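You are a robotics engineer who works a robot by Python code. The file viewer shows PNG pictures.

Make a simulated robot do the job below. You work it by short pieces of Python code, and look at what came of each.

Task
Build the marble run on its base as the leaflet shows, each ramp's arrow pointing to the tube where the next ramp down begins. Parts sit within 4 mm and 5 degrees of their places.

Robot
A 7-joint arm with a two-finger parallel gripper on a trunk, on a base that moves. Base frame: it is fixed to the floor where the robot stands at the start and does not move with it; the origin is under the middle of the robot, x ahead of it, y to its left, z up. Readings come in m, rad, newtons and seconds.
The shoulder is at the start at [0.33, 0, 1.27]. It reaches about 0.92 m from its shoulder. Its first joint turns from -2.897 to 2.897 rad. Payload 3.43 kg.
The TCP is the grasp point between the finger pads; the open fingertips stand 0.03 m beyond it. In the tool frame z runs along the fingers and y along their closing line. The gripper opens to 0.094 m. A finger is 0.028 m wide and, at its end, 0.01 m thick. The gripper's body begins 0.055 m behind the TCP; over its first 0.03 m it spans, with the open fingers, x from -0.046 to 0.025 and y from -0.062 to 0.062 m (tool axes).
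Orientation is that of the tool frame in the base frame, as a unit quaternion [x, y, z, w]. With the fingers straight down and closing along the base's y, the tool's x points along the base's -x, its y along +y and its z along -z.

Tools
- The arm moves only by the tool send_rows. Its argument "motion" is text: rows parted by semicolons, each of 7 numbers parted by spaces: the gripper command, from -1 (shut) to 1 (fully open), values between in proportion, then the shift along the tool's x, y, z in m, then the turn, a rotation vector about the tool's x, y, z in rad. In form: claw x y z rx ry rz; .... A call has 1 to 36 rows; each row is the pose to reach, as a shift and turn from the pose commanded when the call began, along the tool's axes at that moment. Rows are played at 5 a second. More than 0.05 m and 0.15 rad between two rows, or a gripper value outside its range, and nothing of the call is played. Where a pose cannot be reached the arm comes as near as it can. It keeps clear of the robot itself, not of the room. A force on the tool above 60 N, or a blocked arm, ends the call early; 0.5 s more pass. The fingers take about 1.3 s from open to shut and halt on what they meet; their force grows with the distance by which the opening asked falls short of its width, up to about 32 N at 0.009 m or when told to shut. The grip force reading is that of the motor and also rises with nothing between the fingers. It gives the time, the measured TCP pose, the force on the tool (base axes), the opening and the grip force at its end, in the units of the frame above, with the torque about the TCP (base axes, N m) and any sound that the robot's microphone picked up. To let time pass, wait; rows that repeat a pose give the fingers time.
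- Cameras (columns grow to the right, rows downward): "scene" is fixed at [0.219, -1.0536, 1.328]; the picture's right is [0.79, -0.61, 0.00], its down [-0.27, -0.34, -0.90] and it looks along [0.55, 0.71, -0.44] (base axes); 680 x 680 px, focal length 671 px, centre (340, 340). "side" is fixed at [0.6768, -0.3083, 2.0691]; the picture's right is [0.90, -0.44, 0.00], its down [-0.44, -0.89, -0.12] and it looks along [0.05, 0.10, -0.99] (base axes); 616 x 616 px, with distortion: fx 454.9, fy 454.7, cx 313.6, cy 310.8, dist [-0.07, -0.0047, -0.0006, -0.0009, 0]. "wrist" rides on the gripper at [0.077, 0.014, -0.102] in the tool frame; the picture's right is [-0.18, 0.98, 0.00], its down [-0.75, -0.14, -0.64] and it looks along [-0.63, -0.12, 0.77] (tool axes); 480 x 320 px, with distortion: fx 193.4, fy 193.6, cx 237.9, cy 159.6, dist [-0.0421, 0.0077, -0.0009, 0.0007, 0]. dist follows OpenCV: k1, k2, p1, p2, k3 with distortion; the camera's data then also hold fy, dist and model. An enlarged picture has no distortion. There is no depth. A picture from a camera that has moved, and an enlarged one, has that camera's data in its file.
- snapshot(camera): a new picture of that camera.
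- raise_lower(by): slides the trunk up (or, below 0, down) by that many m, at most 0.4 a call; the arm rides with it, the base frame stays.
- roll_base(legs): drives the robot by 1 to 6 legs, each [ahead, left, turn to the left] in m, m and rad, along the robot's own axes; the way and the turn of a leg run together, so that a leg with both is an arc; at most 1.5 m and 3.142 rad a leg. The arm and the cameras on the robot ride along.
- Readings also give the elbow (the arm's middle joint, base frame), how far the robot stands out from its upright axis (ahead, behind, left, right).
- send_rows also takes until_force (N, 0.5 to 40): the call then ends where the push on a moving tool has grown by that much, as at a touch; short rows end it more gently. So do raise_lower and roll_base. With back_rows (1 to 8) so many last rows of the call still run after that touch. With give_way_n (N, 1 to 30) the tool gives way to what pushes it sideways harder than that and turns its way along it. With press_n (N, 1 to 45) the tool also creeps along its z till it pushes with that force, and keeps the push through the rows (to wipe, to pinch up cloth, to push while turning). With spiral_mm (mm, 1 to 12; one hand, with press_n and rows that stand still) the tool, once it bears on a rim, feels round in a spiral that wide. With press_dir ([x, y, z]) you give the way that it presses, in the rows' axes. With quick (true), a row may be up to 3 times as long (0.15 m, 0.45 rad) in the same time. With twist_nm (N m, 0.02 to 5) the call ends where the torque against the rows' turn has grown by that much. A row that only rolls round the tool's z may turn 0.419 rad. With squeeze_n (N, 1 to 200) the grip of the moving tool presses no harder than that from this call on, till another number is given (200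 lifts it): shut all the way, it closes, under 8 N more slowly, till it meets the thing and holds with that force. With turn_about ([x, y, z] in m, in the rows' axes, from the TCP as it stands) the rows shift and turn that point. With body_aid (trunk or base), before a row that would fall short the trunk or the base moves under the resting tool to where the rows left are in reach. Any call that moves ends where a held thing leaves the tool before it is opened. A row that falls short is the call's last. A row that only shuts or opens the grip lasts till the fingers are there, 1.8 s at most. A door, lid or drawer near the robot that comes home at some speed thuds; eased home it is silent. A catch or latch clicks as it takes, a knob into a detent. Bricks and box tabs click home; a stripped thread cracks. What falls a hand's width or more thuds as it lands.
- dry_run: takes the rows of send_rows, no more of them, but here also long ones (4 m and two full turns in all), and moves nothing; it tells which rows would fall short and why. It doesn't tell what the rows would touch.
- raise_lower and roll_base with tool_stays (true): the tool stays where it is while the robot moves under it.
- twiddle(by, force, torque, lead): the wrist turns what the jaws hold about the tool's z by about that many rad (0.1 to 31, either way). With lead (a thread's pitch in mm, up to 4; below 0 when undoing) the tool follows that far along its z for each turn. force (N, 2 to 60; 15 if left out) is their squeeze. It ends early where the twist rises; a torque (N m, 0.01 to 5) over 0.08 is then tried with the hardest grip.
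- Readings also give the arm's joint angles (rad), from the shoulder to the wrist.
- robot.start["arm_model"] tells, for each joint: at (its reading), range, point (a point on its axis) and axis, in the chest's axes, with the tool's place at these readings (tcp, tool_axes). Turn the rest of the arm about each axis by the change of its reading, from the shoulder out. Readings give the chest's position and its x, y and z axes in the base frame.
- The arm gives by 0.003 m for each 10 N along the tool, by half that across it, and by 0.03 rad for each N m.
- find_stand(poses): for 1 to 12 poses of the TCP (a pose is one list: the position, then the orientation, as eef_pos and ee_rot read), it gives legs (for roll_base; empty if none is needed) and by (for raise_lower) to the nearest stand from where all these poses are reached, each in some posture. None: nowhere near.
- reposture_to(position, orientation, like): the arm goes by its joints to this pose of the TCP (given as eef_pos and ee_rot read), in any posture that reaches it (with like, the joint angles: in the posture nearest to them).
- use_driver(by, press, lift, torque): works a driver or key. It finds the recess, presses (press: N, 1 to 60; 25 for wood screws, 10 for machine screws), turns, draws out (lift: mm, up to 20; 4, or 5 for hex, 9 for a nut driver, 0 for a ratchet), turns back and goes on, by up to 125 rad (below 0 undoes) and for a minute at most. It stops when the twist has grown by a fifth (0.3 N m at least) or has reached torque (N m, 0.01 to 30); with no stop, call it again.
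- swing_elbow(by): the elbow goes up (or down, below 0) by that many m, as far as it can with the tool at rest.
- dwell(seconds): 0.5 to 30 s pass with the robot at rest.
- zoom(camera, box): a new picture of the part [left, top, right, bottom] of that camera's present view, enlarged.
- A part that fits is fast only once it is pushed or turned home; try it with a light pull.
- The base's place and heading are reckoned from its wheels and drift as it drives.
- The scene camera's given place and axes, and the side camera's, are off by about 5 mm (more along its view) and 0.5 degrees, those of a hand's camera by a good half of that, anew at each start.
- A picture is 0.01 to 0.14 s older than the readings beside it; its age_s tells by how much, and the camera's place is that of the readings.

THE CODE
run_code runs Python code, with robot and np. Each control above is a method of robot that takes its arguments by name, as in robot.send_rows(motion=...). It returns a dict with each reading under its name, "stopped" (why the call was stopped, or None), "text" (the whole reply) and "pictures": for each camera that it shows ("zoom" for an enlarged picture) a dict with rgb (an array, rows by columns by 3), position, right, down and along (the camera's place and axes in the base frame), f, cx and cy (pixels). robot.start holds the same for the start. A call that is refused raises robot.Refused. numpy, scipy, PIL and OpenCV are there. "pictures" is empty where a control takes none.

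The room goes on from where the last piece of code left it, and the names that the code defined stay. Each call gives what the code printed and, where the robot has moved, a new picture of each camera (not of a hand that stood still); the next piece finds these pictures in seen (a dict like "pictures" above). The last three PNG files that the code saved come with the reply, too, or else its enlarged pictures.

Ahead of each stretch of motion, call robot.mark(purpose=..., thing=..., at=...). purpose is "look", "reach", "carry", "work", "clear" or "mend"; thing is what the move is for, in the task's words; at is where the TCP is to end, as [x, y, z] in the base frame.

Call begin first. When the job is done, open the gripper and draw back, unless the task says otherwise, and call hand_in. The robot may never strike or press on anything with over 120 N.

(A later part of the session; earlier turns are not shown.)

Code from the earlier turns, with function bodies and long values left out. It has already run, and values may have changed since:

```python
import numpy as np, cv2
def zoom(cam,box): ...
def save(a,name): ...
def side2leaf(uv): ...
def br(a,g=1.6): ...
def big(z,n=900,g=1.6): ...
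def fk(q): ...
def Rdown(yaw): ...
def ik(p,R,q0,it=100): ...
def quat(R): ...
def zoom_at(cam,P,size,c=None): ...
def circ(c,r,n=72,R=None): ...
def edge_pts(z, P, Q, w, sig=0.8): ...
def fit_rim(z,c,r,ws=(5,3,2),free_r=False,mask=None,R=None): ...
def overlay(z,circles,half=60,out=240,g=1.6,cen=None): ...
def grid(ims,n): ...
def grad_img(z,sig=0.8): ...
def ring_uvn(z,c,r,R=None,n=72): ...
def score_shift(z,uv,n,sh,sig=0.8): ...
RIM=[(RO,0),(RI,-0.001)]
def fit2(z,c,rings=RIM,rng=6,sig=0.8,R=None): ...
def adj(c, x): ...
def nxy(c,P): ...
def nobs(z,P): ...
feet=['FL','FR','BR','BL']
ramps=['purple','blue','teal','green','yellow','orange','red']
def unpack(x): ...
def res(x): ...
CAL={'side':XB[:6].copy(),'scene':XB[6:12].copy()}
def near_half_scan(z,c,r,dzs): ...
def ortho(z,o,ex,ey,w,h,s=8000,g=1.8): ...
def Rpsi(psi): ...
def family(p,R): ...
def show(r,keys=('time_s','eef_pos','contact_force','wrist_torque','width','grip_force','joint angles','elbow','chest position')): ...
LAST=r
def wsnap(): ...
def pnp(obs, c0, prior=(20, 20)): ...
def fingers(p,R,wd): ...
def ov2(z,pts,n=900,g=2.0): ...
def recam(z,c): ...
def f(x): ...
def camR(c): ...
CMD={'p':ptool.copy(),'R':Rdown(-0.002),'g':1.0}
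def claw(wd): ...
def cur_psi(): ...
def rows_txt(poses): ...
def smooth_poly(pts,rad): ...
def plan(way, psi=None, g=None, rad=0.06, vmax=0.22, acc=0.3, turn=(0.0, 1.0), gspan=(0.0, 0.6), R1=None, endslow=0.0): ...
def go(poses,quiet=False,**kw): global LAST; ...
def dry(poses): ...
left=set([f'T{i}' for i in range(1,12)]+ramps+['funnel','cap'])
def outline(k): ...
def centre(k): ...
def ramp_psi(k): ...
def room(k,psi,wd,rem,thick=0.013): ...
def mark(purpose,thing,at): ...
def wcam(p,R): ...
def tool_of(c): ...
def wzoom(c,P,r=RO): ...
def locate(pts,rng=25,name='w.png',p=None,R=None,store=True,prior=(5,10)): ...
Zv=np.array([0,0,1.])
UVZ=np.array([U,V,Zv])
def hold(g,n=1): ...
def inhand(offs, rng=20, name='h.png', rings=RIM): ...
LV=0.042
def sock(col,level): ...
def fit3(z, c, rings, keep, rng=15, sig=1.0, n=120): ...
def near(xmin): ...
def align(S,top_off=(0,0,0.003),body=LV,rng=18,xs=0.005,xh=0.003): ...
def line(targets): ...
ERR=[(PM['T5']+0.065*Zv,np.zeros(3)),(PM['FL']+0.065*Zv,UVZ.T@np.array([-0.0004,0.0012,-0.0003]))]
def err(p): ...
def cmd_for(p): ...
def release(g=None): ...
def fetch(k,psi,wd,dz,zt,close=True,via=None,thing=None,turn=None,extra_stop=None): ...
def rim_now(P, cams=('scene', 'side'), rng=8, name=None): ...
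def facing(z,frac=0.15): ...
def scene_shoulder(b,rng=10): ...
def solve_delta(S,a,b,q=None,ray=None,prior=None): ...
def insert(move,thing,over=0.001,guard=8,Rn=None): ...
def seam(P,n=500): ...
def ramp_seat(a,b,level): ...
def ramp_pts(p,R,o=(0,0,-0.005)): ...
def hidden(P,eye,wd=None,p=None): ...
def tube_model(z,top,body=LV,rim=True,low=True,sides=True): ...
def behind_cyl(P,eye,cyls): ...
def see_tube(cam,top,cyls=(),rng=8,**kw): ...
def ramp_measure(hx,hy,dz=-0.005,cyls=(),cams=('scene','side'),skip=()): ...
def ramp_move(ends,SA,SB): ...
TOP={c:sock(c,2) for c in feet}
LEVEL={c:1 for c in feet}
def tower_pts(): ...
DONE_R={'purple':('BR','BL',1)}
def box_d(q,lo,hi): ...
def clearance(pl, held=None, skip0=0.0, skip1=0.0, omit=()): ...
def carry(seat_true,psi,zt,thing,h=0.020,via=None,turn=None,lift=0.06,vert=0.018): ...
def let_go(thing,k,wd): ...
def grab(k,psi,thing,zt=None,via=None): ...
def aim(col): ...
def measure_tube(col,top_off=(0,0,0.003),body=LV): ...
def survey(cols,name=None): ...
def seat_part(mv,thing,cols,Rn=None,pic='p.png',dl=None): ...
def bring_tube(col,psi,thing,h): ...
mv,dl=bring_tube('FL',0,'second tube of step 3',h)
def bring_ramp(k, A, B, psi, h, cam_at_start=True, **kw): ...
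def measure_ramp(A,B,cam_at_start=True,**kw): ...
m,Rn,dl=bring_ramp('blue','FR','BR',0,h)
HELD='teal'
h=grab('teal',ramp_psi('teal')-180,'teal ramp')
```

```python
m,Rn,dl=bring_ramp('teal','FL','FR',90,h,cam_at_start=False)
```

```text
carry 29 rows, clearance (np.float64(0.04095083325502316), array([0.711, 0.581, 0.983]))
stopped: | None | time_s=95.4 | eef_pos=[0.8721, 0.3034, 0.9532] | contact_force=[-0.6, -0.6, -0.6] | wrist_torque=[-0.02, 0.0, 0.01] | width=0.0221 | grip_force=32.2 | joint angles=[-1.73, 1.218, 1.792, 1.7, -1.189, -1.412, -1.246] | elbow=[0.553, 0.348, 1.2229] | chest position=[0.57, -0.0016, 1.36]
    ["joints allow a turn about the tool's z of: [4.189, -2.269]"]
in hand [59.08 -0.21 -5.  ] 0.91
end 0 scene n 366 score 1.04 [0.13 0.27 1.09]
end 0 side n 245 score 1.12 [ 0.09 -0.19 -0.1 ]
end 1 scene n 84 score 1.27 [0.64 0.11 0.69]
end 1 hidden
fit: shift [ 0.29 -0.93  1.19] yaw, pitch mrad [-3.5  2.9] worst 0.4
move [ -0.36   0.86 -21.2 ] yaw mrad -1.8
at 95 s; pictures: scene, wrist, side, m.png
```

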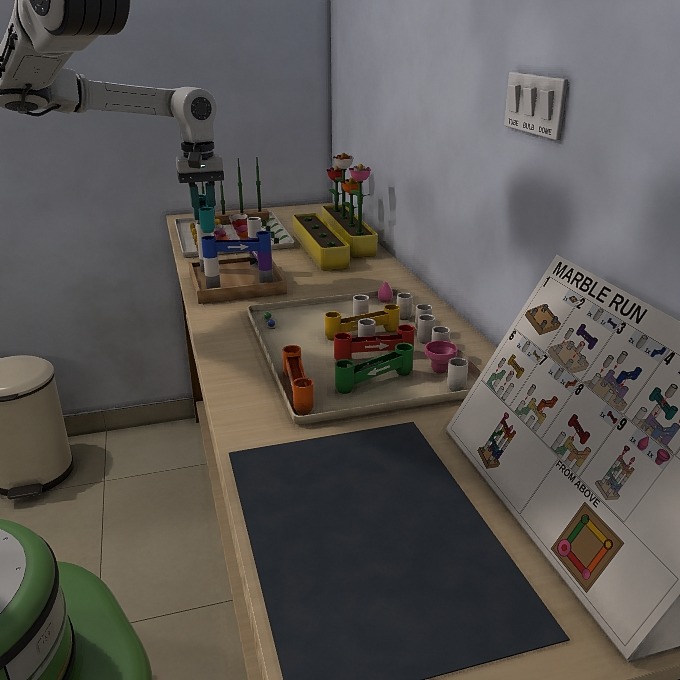

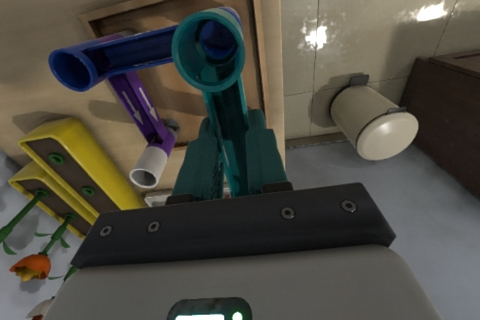

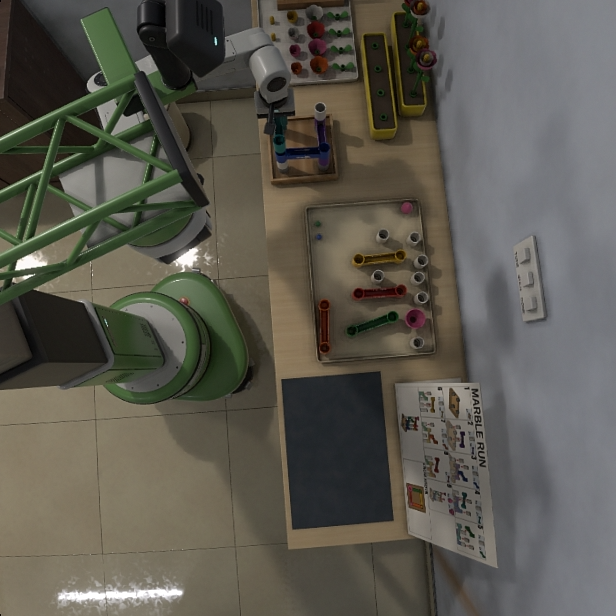

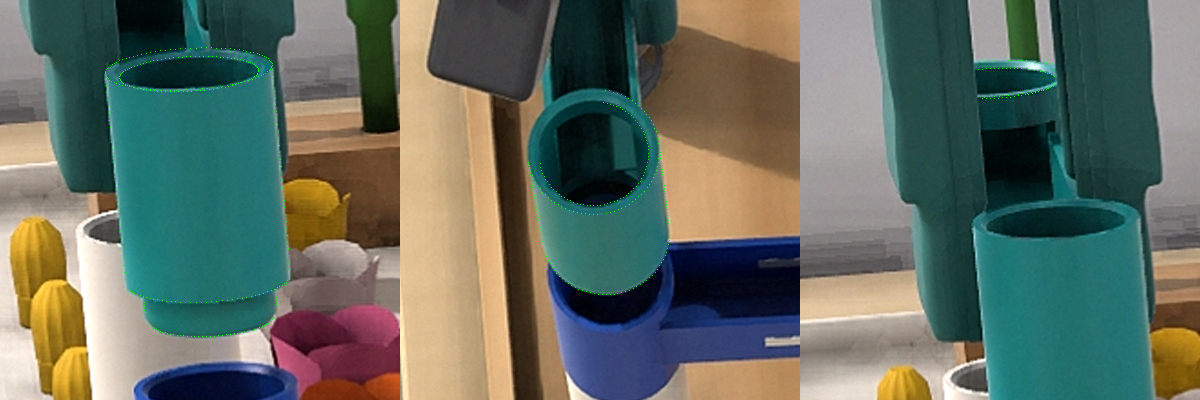

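```python
seat_part(m,'teal ramp',['FL','FR'],Rn=Rn,dl=dl); DONE_R['teal']=('FL','FR',3)
let_go('teal ramp','teal',0.036)
HELD='T2'; h=grab('T2',0,'first tube of step 4')
survey(feet)
mv,dl=bring_tube('BL',0,'first tube of step 4',h)
```

```text
stopped: | None | time_s=97.4 | eef_pos=[0.8721, 0.3054, 0.9318] | contact_force=[0.2, -1.0, 1.4] | wrist_torque=[0.05, -0.04, 0.0] | width=0.0221 | grip_force=32.5 | joint angles=[-1.728, 1.187, 1.812, 1.663, -1.157, -1.384, -1.227] | elbow=[0.5537, 0.3416, 1.2169] | chest position=[0.57, -0.0016, 1.3599]
    ['mean force: [0.23, -0.56, 0.95]', "joints allow a turn about the tool's z of: [4.189, -2.269]"]
force u,v,z [ 0.41 -0.44  0.95]
fetch 22 rows, clearance (np.float64(0.027832396100711962), array([0.712, 0.584, 0.988]))
stopped: | None | time_s=103.9 | eef_pos=[1.0203, -0.0649, 0.8171] | contact_force=[-0.1, 0.2, -0.1] | wrist_torque=[0.04, 0.02, 0.0] | width=0.0311 | grip_force=31.5 | joint angles=[-0.689, 1.033, 1.866, 1.312, -1.089, -1.187, -0.435] | elbow=[0.8371, 0.1709, 1.1619] | chest position=[0.5695, 0.0003, 1.3604]
    ['mean force: [0.04, 0.08, 0.03]', "joints allow a turn about the tool's z of: [3.491, -3.142]"]
in hand [-0.61 -0.08  3.  ] 0.53
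FL 3 [-0.62 -1.14 -0.27] ['scene'] | FR 3 [-0.99 -1.04 -0.14] ['scene'] | BR 2 [-0.61  0.08  0.  ] ['scene'] | BL 2 [-0.05 -0.15  0.03] ['scene', 'side'] | 
carry 17 rows, clearance (np.float64(0.039470266276762624), array([0.83 , 0.644, 0.989]))
stopped: | None | time_s=107.6 | eef_pos=[1.0051, 0.3196, 0.961] | contact_force=[1.0, 0.0, -0.2] | wrist_torque=[-0.01, -0.01, -0.01] | width=0.0311 | grip_force=31.6 | joint angles=[-1.335, 1.309, 1.77, 1.251, -1.382, -1.306, 0.396] | elbow=[0.689, 0.34, 1.2597] | chest position=[0.57, -0.0002, 1.3621]
    ["joints allow a turn about the tool's z of: [2.618, -3.491]"]
socket seen [ 0.2  -0.14  0.  ] 0.95 shoulder seen [-0.09  0.03  0.  ] 1.38 -> move [  0.19  -0.3  -20.11]
scene [-0.66  0.14  0.12] 1.31 delta [-0.03  0.75  0.52] worst 0.9 MOVE [  0.44  -0.17 -20.31]
at 108 s; pictures: scene, wrist, side, p.png, m.png
```

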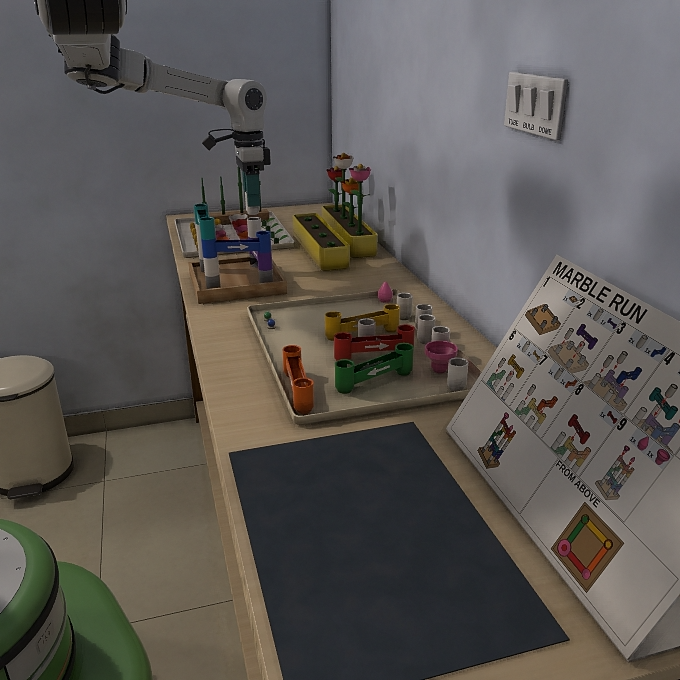

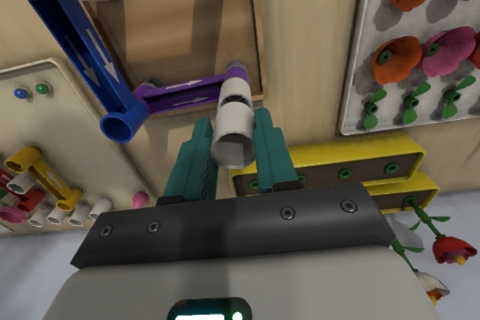

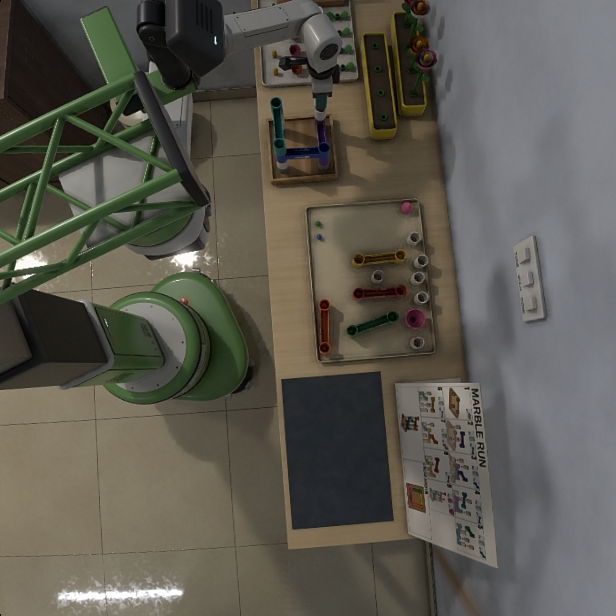

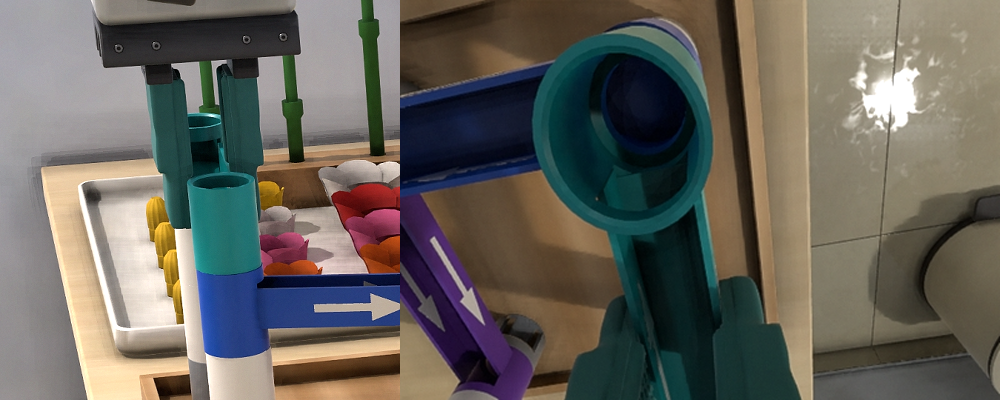

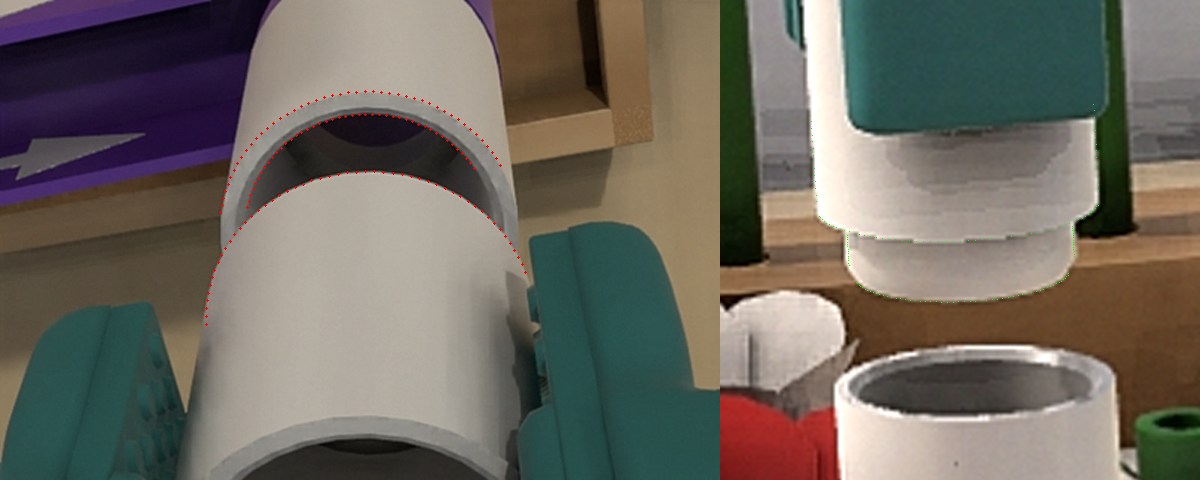

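```python
survey(['FL','FR','BR'])
seat_part(mv,'first tube of step 4',['BL'],dl=dl)
let_go('first tube of step 4','T2',0.042)
HELD='T4'; h=grab('T4',0,'second tube of step 4')
survey(feet)
mv,dl=bring_tube('BR',0,'second tube of step 4',h)
```

```text
FL 3 [-0.57  0.49 -0.56] ['scene', 'side'] | FR 3 [-0.93  0.18 -0.38] ['scene', 'side'] | BR 2 [-0.66 -0.41  0.05] ['scene', 'side'] | 
stopped: | None | time_s=109.6 | eef_pos=[1.0052, 0.3183, 0.941] | contact_force=[1.0, 1.6, 1.4] | wrist_torque=[0.02, 0.01, -0.01] | width=0.0311 | grip_force=32.4 | joint angles=[-1.326, 1.276, 1.778, 1.218, -1.358, -1.281, 0.41] | elbow=[0.6926, 0.335, 1.2483] | chest position=[0.5699, -0.0002, 1.3621]
    ['mean force: [0.52, 0.12, 1.76]', "joints allow a turn about the tool's z of: [2.618, -3.491]"]
force u,v,z [0.44 0.3  1.76]
fetch 22 rows, clearance (np.float64(0.02651531852643095), array([0.831, 0.645, 0.995]))
stopped: | None | time_s=115.6 | eef_pos=[1.098, -0.1133, 0.8168] | contact_force=[0.5, -0.2, 0.1] | wrist_torque=[-0.04, 0.0, 0.01] | width=0.0308 | grip_force=32.4 | joint angles=[-0.391, 1.044, 1.717, 0.909, -1.215, -1.148, -0.271] | elbow=[0.8805, 0.0849, 1.1696] | chest position=[0.5696, -0.0016, 1.3592]
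    ['mean force: [0.12, -0.01, -0.05]', "joints allow a turn about the tool's z of: [3.316, -2.793]"]
in hand [-0.24 -0.07  3.  ] 0.62
FL 3 [-0.57  0.54 -0.57] ['scene', 'side'] | FR 3 [-0.99 -0.73 -0.21] ['scene'] | BR 2 [-0.67 -0.13  0.06] ['scene'] | BL 3 [-0.3  -0.23  0.03] ['scene', 'side'] | 
carry 16 rows, clearance (np.float64(0.03984122553417966), array([0.832, 0.525, 0.99 ]))
stopped: | None | time_s=119.2 | eef_pos=[0.9635, 0.2078, 0.961] | contact_force=[0.4, 0.1, -0.2] | wrist_torque=[0.01, -0.02, 0.02] | width=0.0308 | grip_force=32.1 | joint angles=[-1.368, 1.33, 1.866, 1.644, -1.302, -1.302, 0.014] | elbow=[0.6768, 0.3421, 1.2613] | chest position=[0.57, 0.0, 1.3618]
    ["joints allow a turn about the tool's z of: [2.094, -3.491]"]
socket seen [ 0.26 -0.98  0.  ] 0.83 shoulder seen [-0.07  0.09  0.  ] 1.74 -> move [ -0.    -1.12 -20.15]
scene [-0.45  0.08  0.02] 0.96 delta [-0.06  1.28 -0.02] worst 0.3 MOVE [  0.24  -1.03 -19.96]
at 119 s; pictures: scene, wrist, side, p.png, m.png
```

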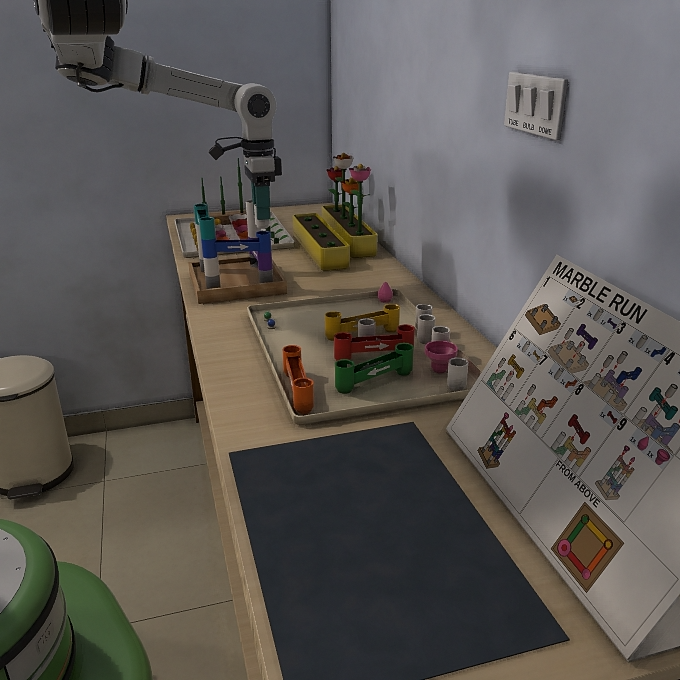

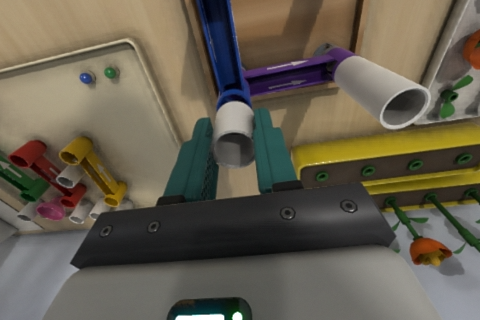

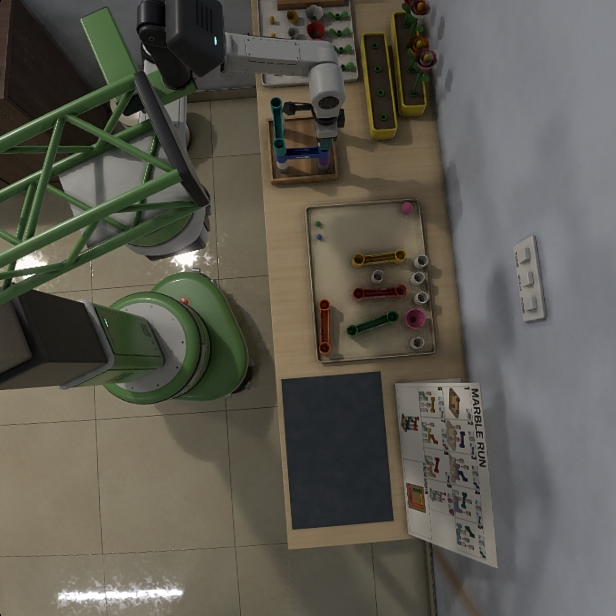

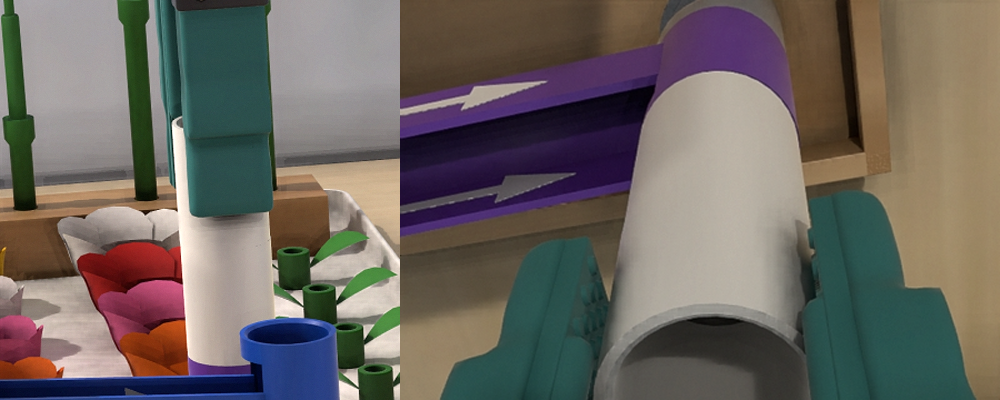

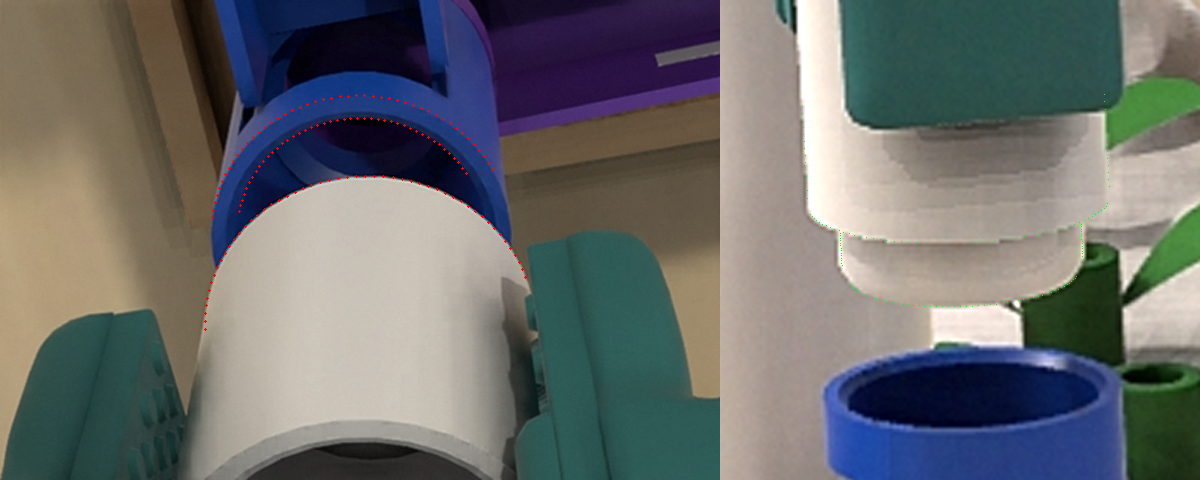

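```python
def survey(cols,name=None):
    ims=[]
    for c in cols:
        P=sock(c,LEVEL[c]+1); P0_=TOP[c].copy(); P0_[2]=P[2]
        A=[np.diag([1/0.6e-3,1/0.6e-3,1/0.15e-3])];B=[A[0]@P0_]; used=[]
        for cam in('scene','side'):
            z=adj(zoom_at(cam,P,113 if cam=='scene' else 102),CAL[cam]); q,s=fit2(z,P0_,rng=10)
            ims.append(overlay(z,[circ(q+[0,0,dz],r) for r,dz in RIM],half=60,out=160))
            if s>0.8:
                d=q-z['position'];d/=np.linalg.norm(d); t=np.cross(d,Zv);t/=np.linalg.norm(t)
                M=np.array([t/0.12e-3,np.cross(d,t)/(0.5e-3 if cam=='scene' else 0.12e-3)]);A.append(M);B.append(M@q);used.append(cam)
        TOP[c]=np.linalg.lstsq(np.vstack(A),np.concatenate(B),rcond=None)[0]
        print(c,LEVEL[c],np.round(UVZ@(TOP[c]-P)*1e3,2),used,end=' | ')
    print()
    if name: save(np.hstack(ims),name)
seat_part(mv,'second tube of step 4',['BR'],dl=dl)
let_go('second tube of step 4','T4',0.042)
HELD='green'; h=grab('green',ramp_psi('green')+180,'green ramp')
survey(feet)
m,Rn,dl=bring_ramp('green','BL','FL',0,h,cam_at_start=False)
```

```text
stopped: | None | time_s=121.1 | eef_pos=[0.9632, 0.206, 0.9407] | contact_force=[-0.5, 0.9, 0.7] | wrist_torque=[0.01, -0.01, 0.0] | width=0.0308 | grip_force=32.2 | joint angles=[-1.363, 1.297, 1.885, 1.616, -1.274, -1.279, 0.023] | elbow=[0.678, 0.3381, 1.2479] | chest position=[0.5699, 0.0, 1.3619]
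    ['mean force: [-0.04, 0.17, 1.15]', "joints allow a turn about the tool's z of: [2.618, -3.665]"]
force u,v,z [-0.1   0.14  1.15]
fetch 24 rows, clearance (np.float64(0.028563404270570893), array([0.83 , 0.517, 0.997]))
stopped: | None | time_s=127.8 | eef_pos=[0.8775, -0.2788, 0.8093] | contact_force=[-0.1, -0.8, 0.2] | wrist_torque=[-0.02, 0.01, 0.01] | width=0.022 | grip_force=32.4 | joint angles=[-0.251, 0.892, 1.808, 1.459, -0.897, -1.314, -1.258] | elbow=[0.8512, 0.0342, 1.1226] | chest position=[0.5701, 0.0006, 1.3599]
    ['mean force: [0.16, 0.08, 0.12]', "joints allow a turn about the tool's z of: [4.538, -2.269]"]
in hand [59.8  -0.07 -5.  ] 0.97
FL 3 [-0.58  0.27 -0.05] ['scene', 'side'] | FR 3 [-1.04 -0.01 -0.01] ['scene', 'side'] | BR 3 [-0.98 -1.   -0.02] ['scene', 'side'] | BL 3 [-0.28 -0.23  0.  ] ['scene', 'side'] | 
carry 23 rows, clearance (np.float64(0.040138242054501866), array([0.77 , 0.642, 1.024]))
stopped: | None | time_s=132.9 | eef_pos=[0.9491, 0.3412, 0.995] | contact_force=[0.5, 0.4, -1.2] | wrist_torque=[-0.02, 0.0, -0.01] | width=0.022 | grip_force=31.6 | joint angles=[-1.51, 1.36, 1.77, 1.435, -1.384, -1.347, 0.396] | elbow=[0.629, 0.3576, 1.2773] | chest position=[0.5699, -0.0003, 1.3628]
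    ["joints allow a turn about the tool's z of: [2.618, -3.491]"]
in hand [59.77 -0.07 -5.  ] 1.03
end 0 scene n 366 score 1.03 [-0.03 -0.37 -1.79]
end 0 side n 304 score 1.15 [-0.24 -0.98 -0.64]
end 1 scene n 366 score 1.08 [-0.07 -0.33 -1.64]
end 1 side n 181 score 1.08 [-0.31 -1.13 -0.76]
fit: shift [-0.15 -0.42 -1.69] yaw, pitch mrad [-2.3 -1.4] worst 1.0
move [  0.11   0.41 -18.44] yaw mrad 0.9
at 133 s; pictures: scene, wrist, side, p.png, m.png
```

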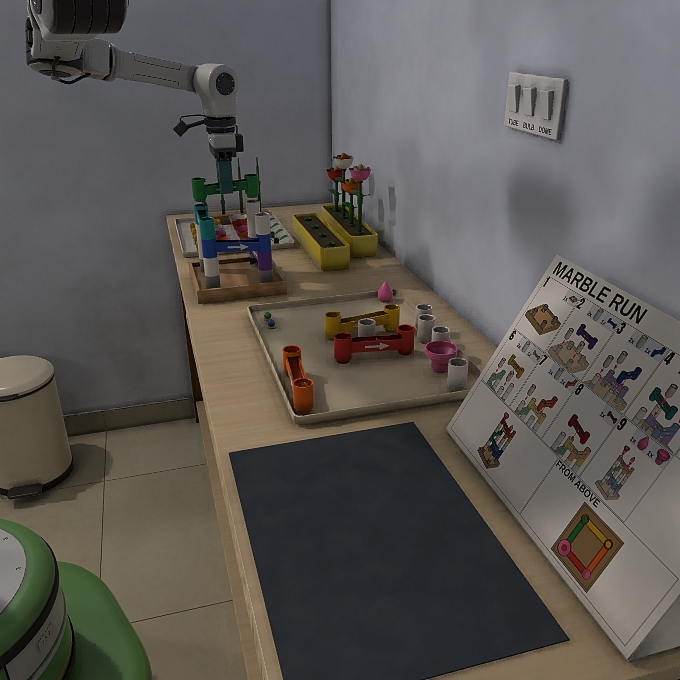

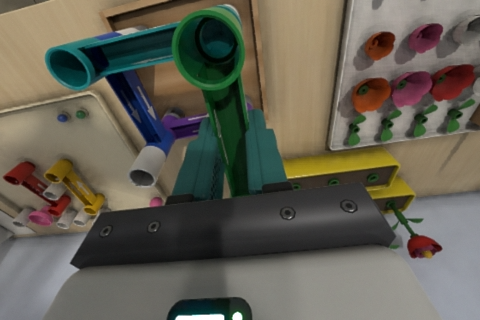

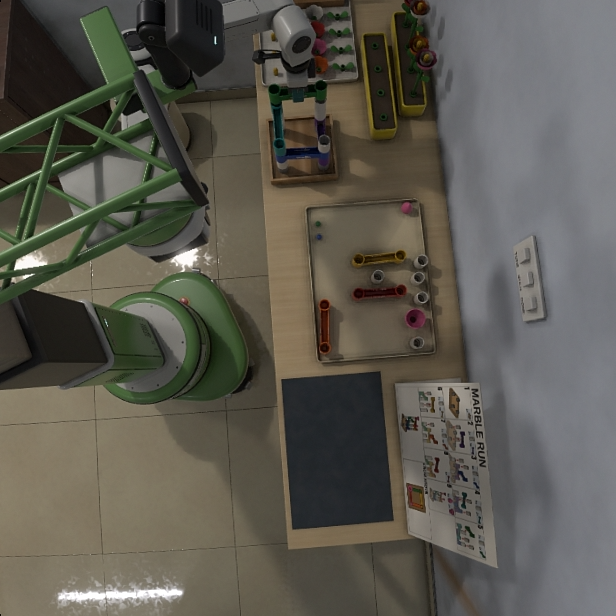

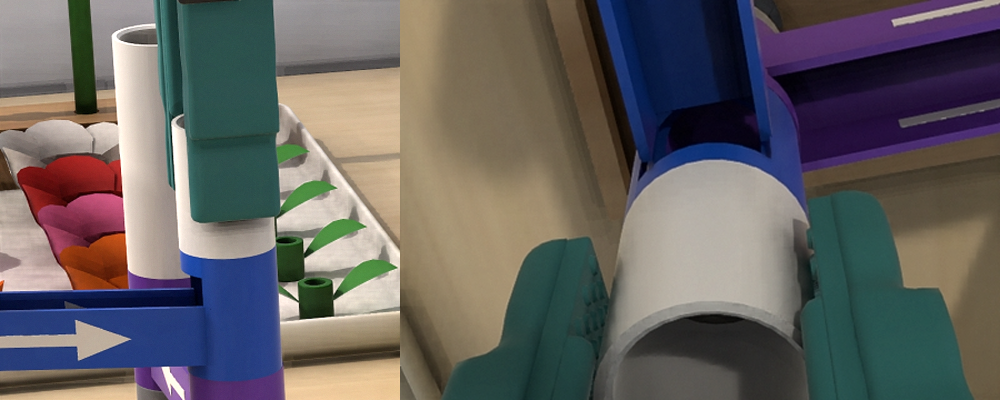

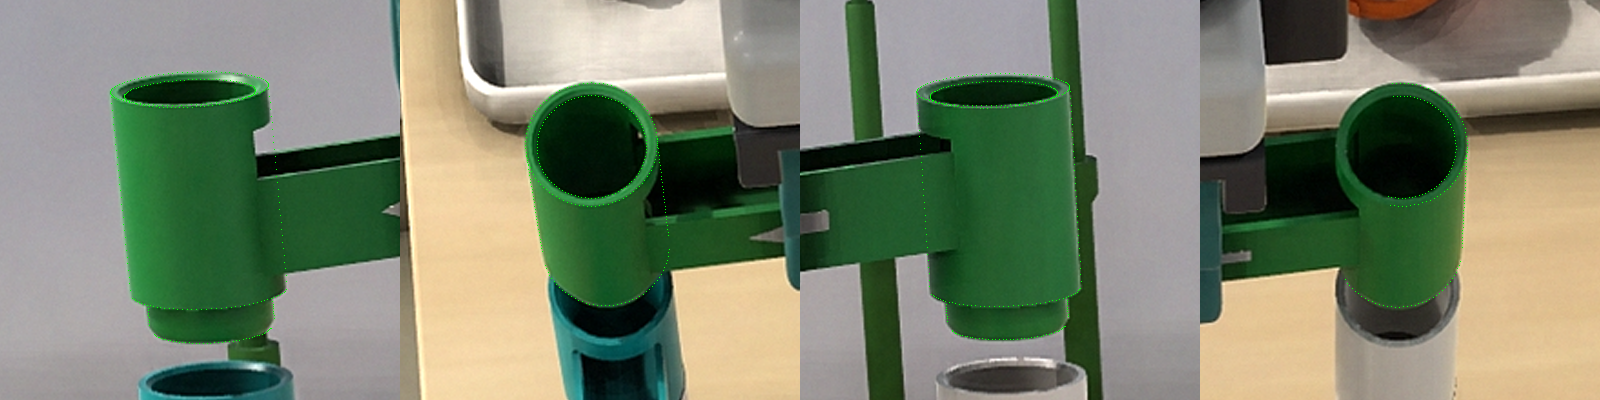

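```python
def seg_d(W_,a,b):
    t=np.clip((W_-a)@(b-a)/((b-a)@(b-a)),0,1); return np.linalg.norm(W_-a-t[:,None]*(b-a),axis=1).min()
def arm_room(pl):
    q=np.array(LAST['joint angles']); off=CMD['p']-fk(q)[0]; W_=tower_pts(); best=(9,None)
    for g,p,R in pl:
        q,e=ik(p-off,R,q,30); pts=fk(q)[2]+off
        d=min(seg_d(W_,pts[1],pts[3]),seg_d(W_,pts[3],pts[4]),seg_d(W_,pts[4],pts[5]))
        if d<best[0]: best=(round(float(d),3),np.round(pts[3],3))
    return best,'end elbow',np.round(pts[3],3),'q',np.round(q,2)
def grab(k,psi,thing,zt=None,via=None):
    ramp=k in ramps; zt=CMD['p'][2]+0.072 if zt is None else zt
    pl=fetch(k,psi,0.034 if ramp else 0.042,-0.005 if ramp else 0.003,zt,thing=thing,via=via)
    cl=clearance(pl,None,0.004,0.004); ar=arm_room(pl); print('fetch',len(pl),'rows, clearance',cl,'arm',ar); assert cl[0]>0.008 and ar[0][0]>0.12
    r=go(pl); assert r['stopped'] is None and abs(r['width']-(0.0222 if ramp else 0.0306))<0.002
    return inhand([(0.06,0,-0.005)] if ramp else [(0,0,0.003)],name=None)[0]
seat_part(m,'green ramp',['FL','BL'],Rn=Rn,dl=dl); DONE_R['green']=('BL','FL',4)
let_go('green ramp','green',0.036)
print({ps:float(room('T6',ps,0.042,left)) for ps in(40,50,60,70,80,90)},{ps:float(room('T7',ps,0.042,left)) for ps in(70,80,90)})
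HELD='T6'; h=grab('T6',60,'first tube of step 5')
survey(feet)
mv,dl=bring_tube('BR',60,'first tube of step 5',h)
```

```text
stopped: | None | time_s=134.8 | eef_pos=[0.9498, 0.3415, 0.9752] | contact_force=[-0.7, 0.0, 0.5] | wrist_torque=[0.01, 0.06, 0.0] | width=0.022 | grip_force=31.7 | joint angles=[-1.501, 1.33, 1.782, 1.407, -1.361, -1.328, 0.408] | elbow=[0.6318, 0.3531, 1.2674] | chest position=[0.5699, -0.0004, 1.3628]
    ['mean force: [0.22, 0.05, 0.82]', "joints allow a turn about the tool's z of: [2.618, -3.491]"]
force u,v,z [0.19 0.12 0.82]
{40: 9.9, 50: 8.9, 60: 10.7, 70: 11.9, 80: 11.2, 90: 9.2} {70: 8.8, 80: 14.2, 90: 19.2}
fetch 25 rows, clearance (np.float64(0.03040256640828263), array([0.775, 0.639, 1.032])) arm ((0.211, array([0.63 , 0.348, 1.271])), 'end elbow', array([0.878, 0.032, 1.159]), 'q', array([-0.25,  0.99,  1.6 ,  0.87, -1.12, -1.19, -1.4 ]))
stopped: | None | time_s=141.7 | eef_pos=[1.0866, -0.1791, 0.8162] | contact_force=[-0.5, 0.3, 1.2] | wrist_torque=[-0.04, 0.02, 0.0] | width=0.0305 | grip_force=31.9 | joint angles=[-0.253, 0.995, 1.6, 0.876, -1.126, -1.192, -1.405] | elbow=[0.878, 0.0437, 1.1571] | chest position=[0.5694, -0.0011, 1.3607]
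    ['mean force: [0.14, 0.13, 0.13]', "joints allow a turn about the tool's z of: [4.363, -1.571]"]
in hand [ 0.19 -0.15  3.  ] 0.58
FL 4 [ 0.07  0.53 -0.03] ['scene', 'side'] | FR 3 [-0.99  0.09 -0.03] ['scene', 'side'] | BR 3 [-0.99 -0.95  0.01] ['scene', 'side'] | BL 4 [ 0.09  0.26 -0.02] ['scene', 'side'] | 
carry 18 rows, clearance (np.float64(0.0404431833843387), array([0.832, 0.523, 1.032]))
stopped: | None | time_s=145.7 | eef_pos=[0.9623, 0.2066, 1.0038] | contact_force=[0.1, -0.5, -0.3] | wrist_torque=[-0.02, 0.01, 0.02] | width=0.0305 | grip_force=32.1 | joint angles=[-1.408, 1.295, 1.717, 1.716, -1.276, -1.468, -1.03] | elbow=[0.6654, 0.3437, 1.2541] | chest position=[0.5698, -0.0001, 1.3592]
    ["joints allow a turn about the tool's z of: [2.269, -2.269]"]
socket seen [ 0.72 -0.32  0.  ] 0.97 shoulder seen [-0.17  0.12  0.  ] 1.33 -> move [  0.67  -0.67 -20.02]
scene [-0.86  0.22  0.29] 0.91 delta [-0.8   1.17  0.24] worst 0.2 MOVE [  0.97  -0.36 -20.28]
at 146 s; pictures: scene, wrist, side, p.png, m.png
```

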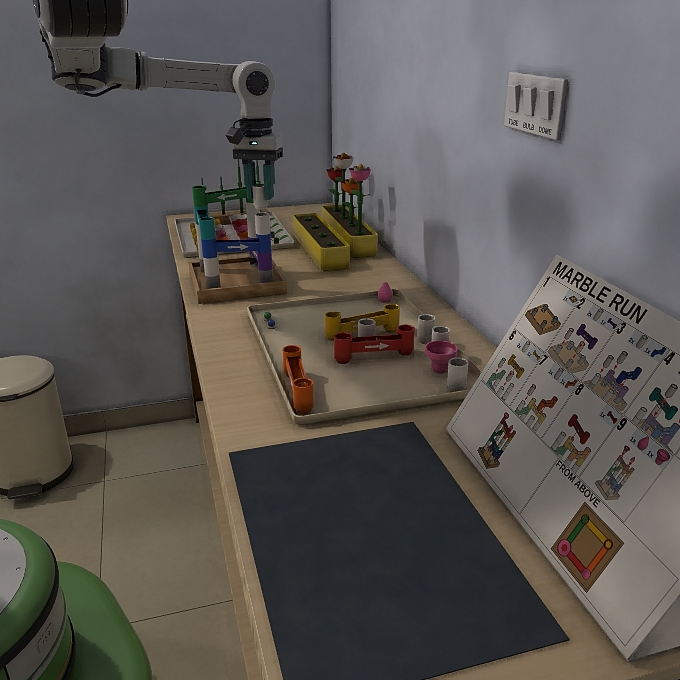

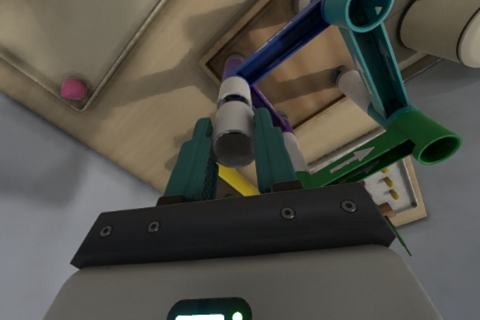

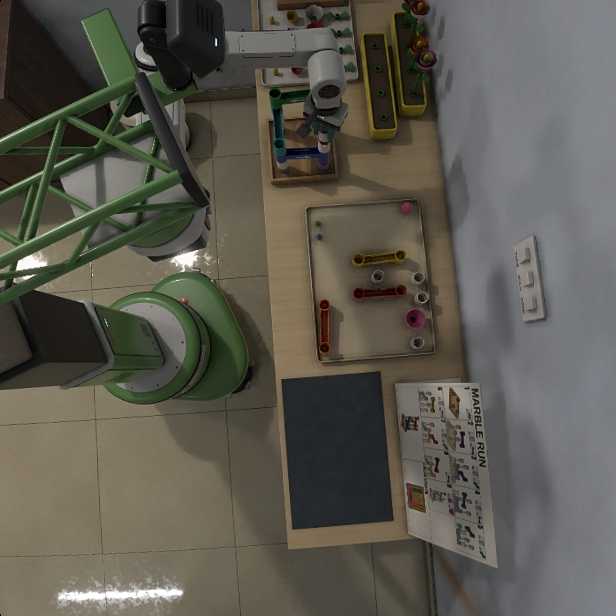

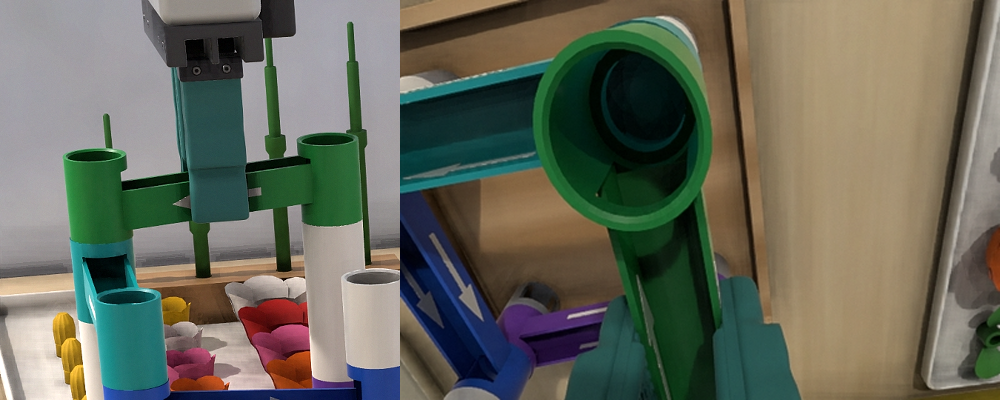

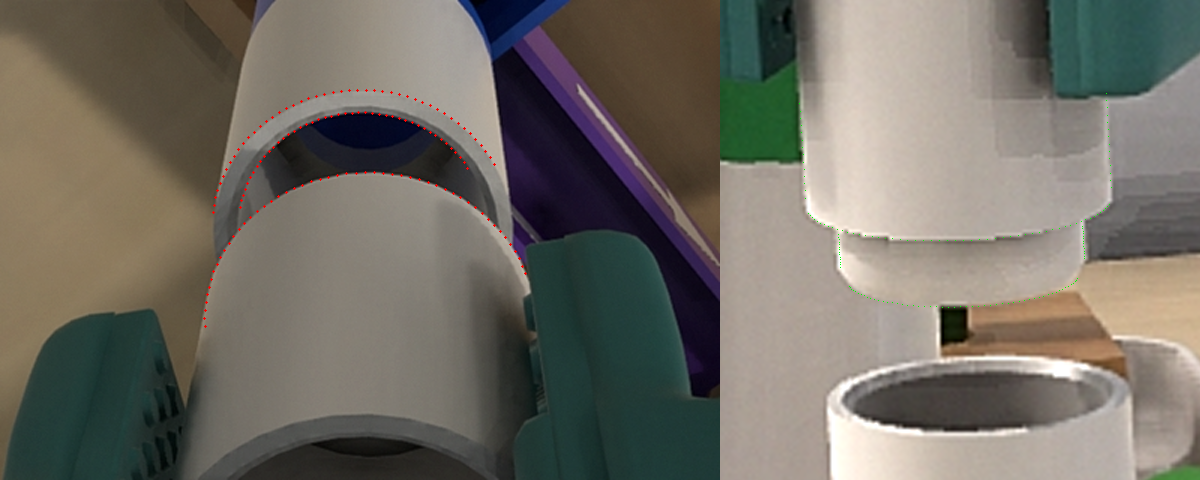

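```python
seat_part(mv,'first tube of step 5',['BR'],dl=dl)
let_go('first tube of step 5','T6',0.042)
HELD='T7'; h=grab('T7',90,'second tube of step 5')
survey(feet)
mv,dl=bring_tube('FR',60,'second tube of step 5',h)
```

```text
stopped: | None | time_s=147.6 | eef_pos=[0.964, 0.2054, 0.983] | contact_force=[-0.4, 0.3, 1.1] | wrist_torque=[0.01, -0.03, 0.02] | width=0.0305 | grip_force=32.2 | joint angles=[-1.398, 1.274, 1.751, 1.686, -1.255, -1.431, -1.023] | elbow=[0.6662, 0.3411, 1.2455] | chest position=[0.5697, -0.0001, 1.3595]
    ['mean force: [-0.15, -0.59, 2.13]', "joints allow a turn about the tool's z of: [2.618, -2.269]"]
force u,v,z [ 0.07 -0.6   2.13]
fetch 21 rows, clearance (np.float64(0.028116045553706816), array([0.833, 0.516, 1.039])) arm ((0.175, array([0.824, 0.118, 1.119])), 'end elbow', array([0.824, 0.118, 1.119]), 'q', array([-0.58,  0.89,  1.78,  1.47, -0.89, -1.35, -2.25]))
stopped: | None | time_s=153.7 | eef_pos=[0.9529, -0.166, 0.8164] | contact_force=[0.0, -0.3, 2.2] | wrist_torque=[0.07, 0.01, 0.01] | width=0.0307 | grip_force=31.7 | joint angles=[-0.588, 0.876, 1.772, 1.473, -0.88, -1.356, -2.248] | elbow=[0.8233, 0.1231, 1.1183] | chest position=[0.5689, -0.0001, 1.3594]
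    ['mean force: [-0.16, 0.31, 0.44]', "joints allow a turn about the tool's z of: [5.411, -1.396]"]
in hand [ 1.38 -0.3   3.  ] 0.56
FL 4 [ 0.07  0.55 -0.05] ['scene', 'side'] | FR 3 [-0.94 -0.06 -0.03] ['scene'] | BR 4 [-0.28 -1.09 -0.02] ['scene', 'side'] | BL 4 [0.83 0.1  0.01] ['scene', 'side'] | 
carry 18 rows, clearance (np.float64(0.04159737391616843), array([0.713, 0.524, 1.034]))
stopped: | None | time_s=157.7 | eef_pos=[0.8512, 0.2509, 1.0022] | contact_force=[0.7, -0.3, -0.1] | wrist_torque=[0.0, 0.0, -0.03] | width=0.0307 | grip_force=32.3 | joint angles=[-1.735, 1.346, 1.826, 1.939, -1.264, -1.421, -0.946] | elbow=[0.546, 0.3609, 1.2669] | chest position=[0.5689, 0.0, 1.3595]
    ["joints allow a turn about the tool's z of: [2.618, -2.269]"]
socket seen [-0.75 -0.21  0.  ] 0.96 shoulder seen [-0.22 -0.03  0.  ] 1.72 -> move [ -0.81  -0.2  -20.06]
scene [ 0.47 -0.16 -0.45] 1.24 delta [ 0.15  0.86 -0.51] worst 1.0 MOVE [ -0.53  -0.31 -19.62]
at 158 s; pictures: scene, wrist, side, p.png, m.png
```

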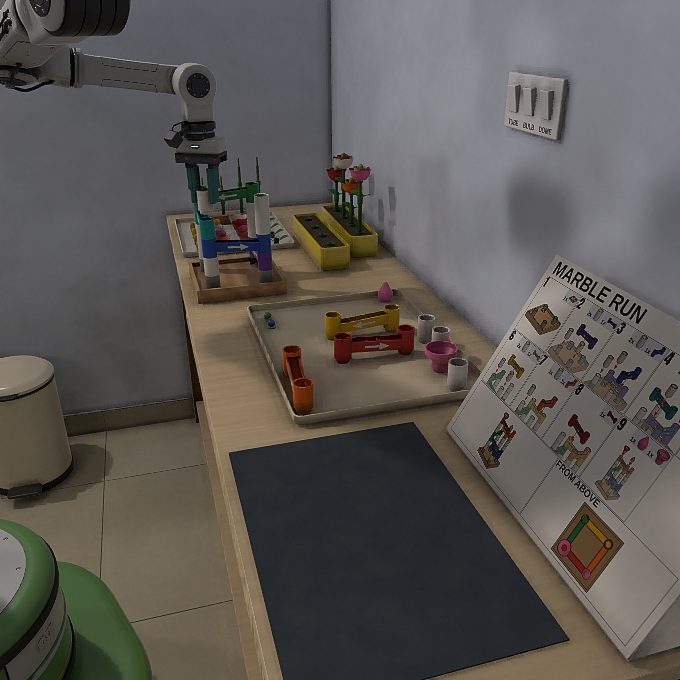

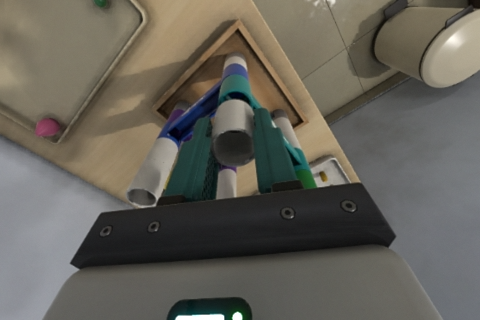

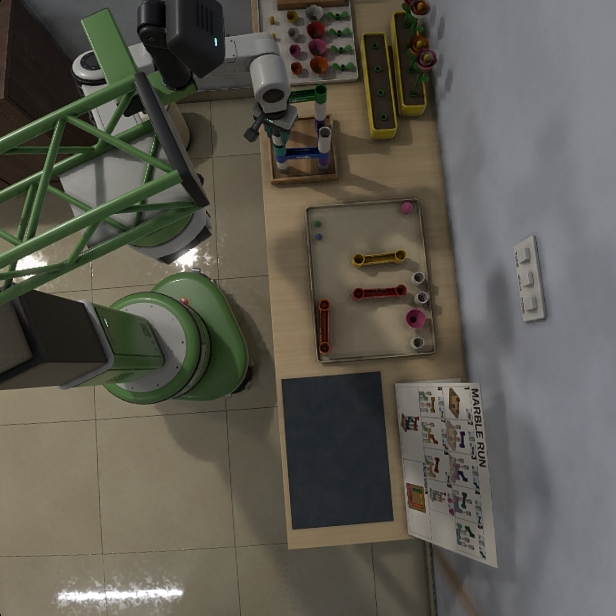

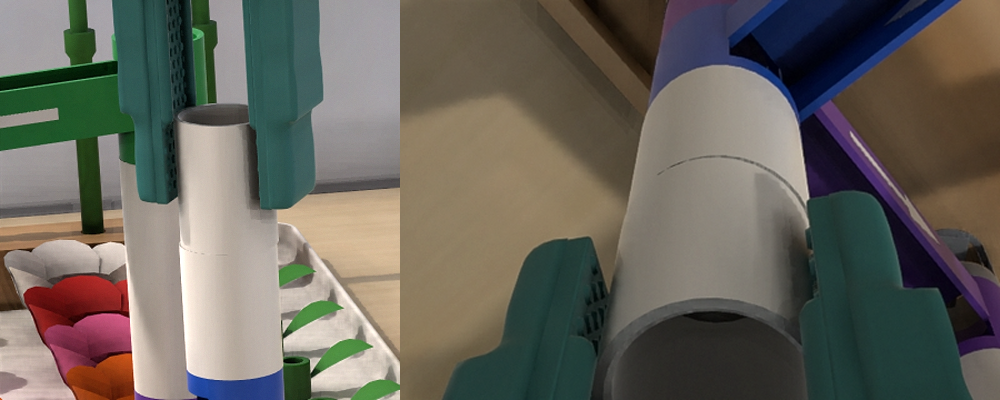

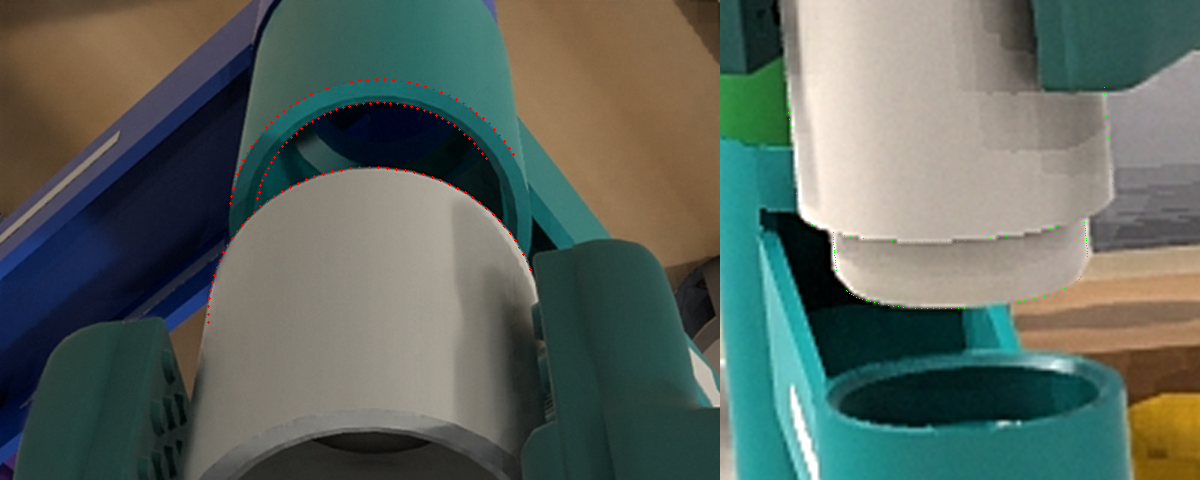

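```python
seat_part(mv,'second tube of step 5',['FR'],dl=dl)
let_go('second tube of step 5','T7',0.042)
HELD='T8'; h=grab('T8',60,'first tube of step 6')
survey(feet,'s.png')
mv,dl=bring_tube('FL',60,'first tube of step 6',h)
```

```text
stopped: | None | time_s=159.7 | eef_pos=[0.8517, 0.2499, 0.984] | contact_force=[-0.2, -0.1, -0.2] | wrist_torque=[0.0, 0.01, -0.04] | width=0.0307 | grip_force=31.8 | joint angles=[-1.74, 1.316, 1.855, 1.918, -1.229, -1.4, -0.935] | elbow=[0.5445, 0.3577, 1.2546] | chest position=[0.5689, 0.0, 1.3595]
    ['mean force: [-0.23, -0.3, 0.12]', "joints allow a turn about the tool's z of: [2.443, -2.443]"]
force u,v,z [-0.11 -0.36  0.12]
fetch 24 rows, clearance (np.float64(0.026737736310025392), array([0.711, 0.527, 1.038])) arm ((0.215, array([0.545, 0.352, 1.261])), 'end elbow', array([0.877, 0.021, 1.152]), 'q', array([-0.21,  0.98,  1.61,  0.96, -1.08, -1.22, -1.53]))
stopped: | None | time_s=166.3 | eef_pos=[1.0544, -0.2214, 0.8179] | contact_force=[-0.1, 0.0, 1.6] | wrist_torque=[-0.01, 0.02, 0.0] | width=0.0305 | grip_force=32.4 | joint angles=[-0.211, 0.974, 1.599, 0.958, -1.075, -1.222, -1.531] | elbow=[0.8772, 0.0239, 1.1502] | chest position=[0.5698, -0.0011, 1.3593]
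    ['mean force: [-0.23, -0.17, 0.54]', "joints allow a turn about the tool's z of: [4.538, -1.571]"]
in hand [ 0.39 -0.17  3.  ] 0.58
FL 4 [ 0.03  0.35 -0.06] ['scene', 'side'] | FR 4 [-1.51 -0.7  -0.03] ['scene', 'side'] | BR 4 [-0.29 -1.09 -0.01] ['scene', 'side'] | BL 4 [ 0.06  0.21 -0.03] ['scene', 'side'] | 
carry 23 rows, clearance (np.float64(0.04152814503533495), array([0.713, 0.643, 1.075]))
stopped: | None | time_s=171.3 | eef_pos=[0.8935, 0.3625, 1.045] | contact_force=[-0.2, 0.1, 0.4] | wrist_torque=[0.01, 0.01, 0.02] | width=0.0305 | grip_force=32.4 | joint angles=[-1.689, 1.342, 1.62, 1.593, -1.34, -1.529, -0.599] | elbow=[0.5621, 0.3626, 1.2728] | chest position=[0.5692, -0.0004, 1.3593]
    ["joints allow a turn about the tool's z of: [3.491, -2.618]"]
socket seen [ 0.3  -0.61  0.  ] 0.83 shoulder seen [-0.17  0.1   0.  ] 1.73 -> move [  0.48  -0.39 -19.94]
scene [-0.94  0.2   0.58] 0.74 delta [-0.76  1.    0.09] worst 1.2 MOVE [  0.76  -0.47 -20.53]
at 171 s; pictures: scene, wrist, side, p.png, s.png, m.png
```

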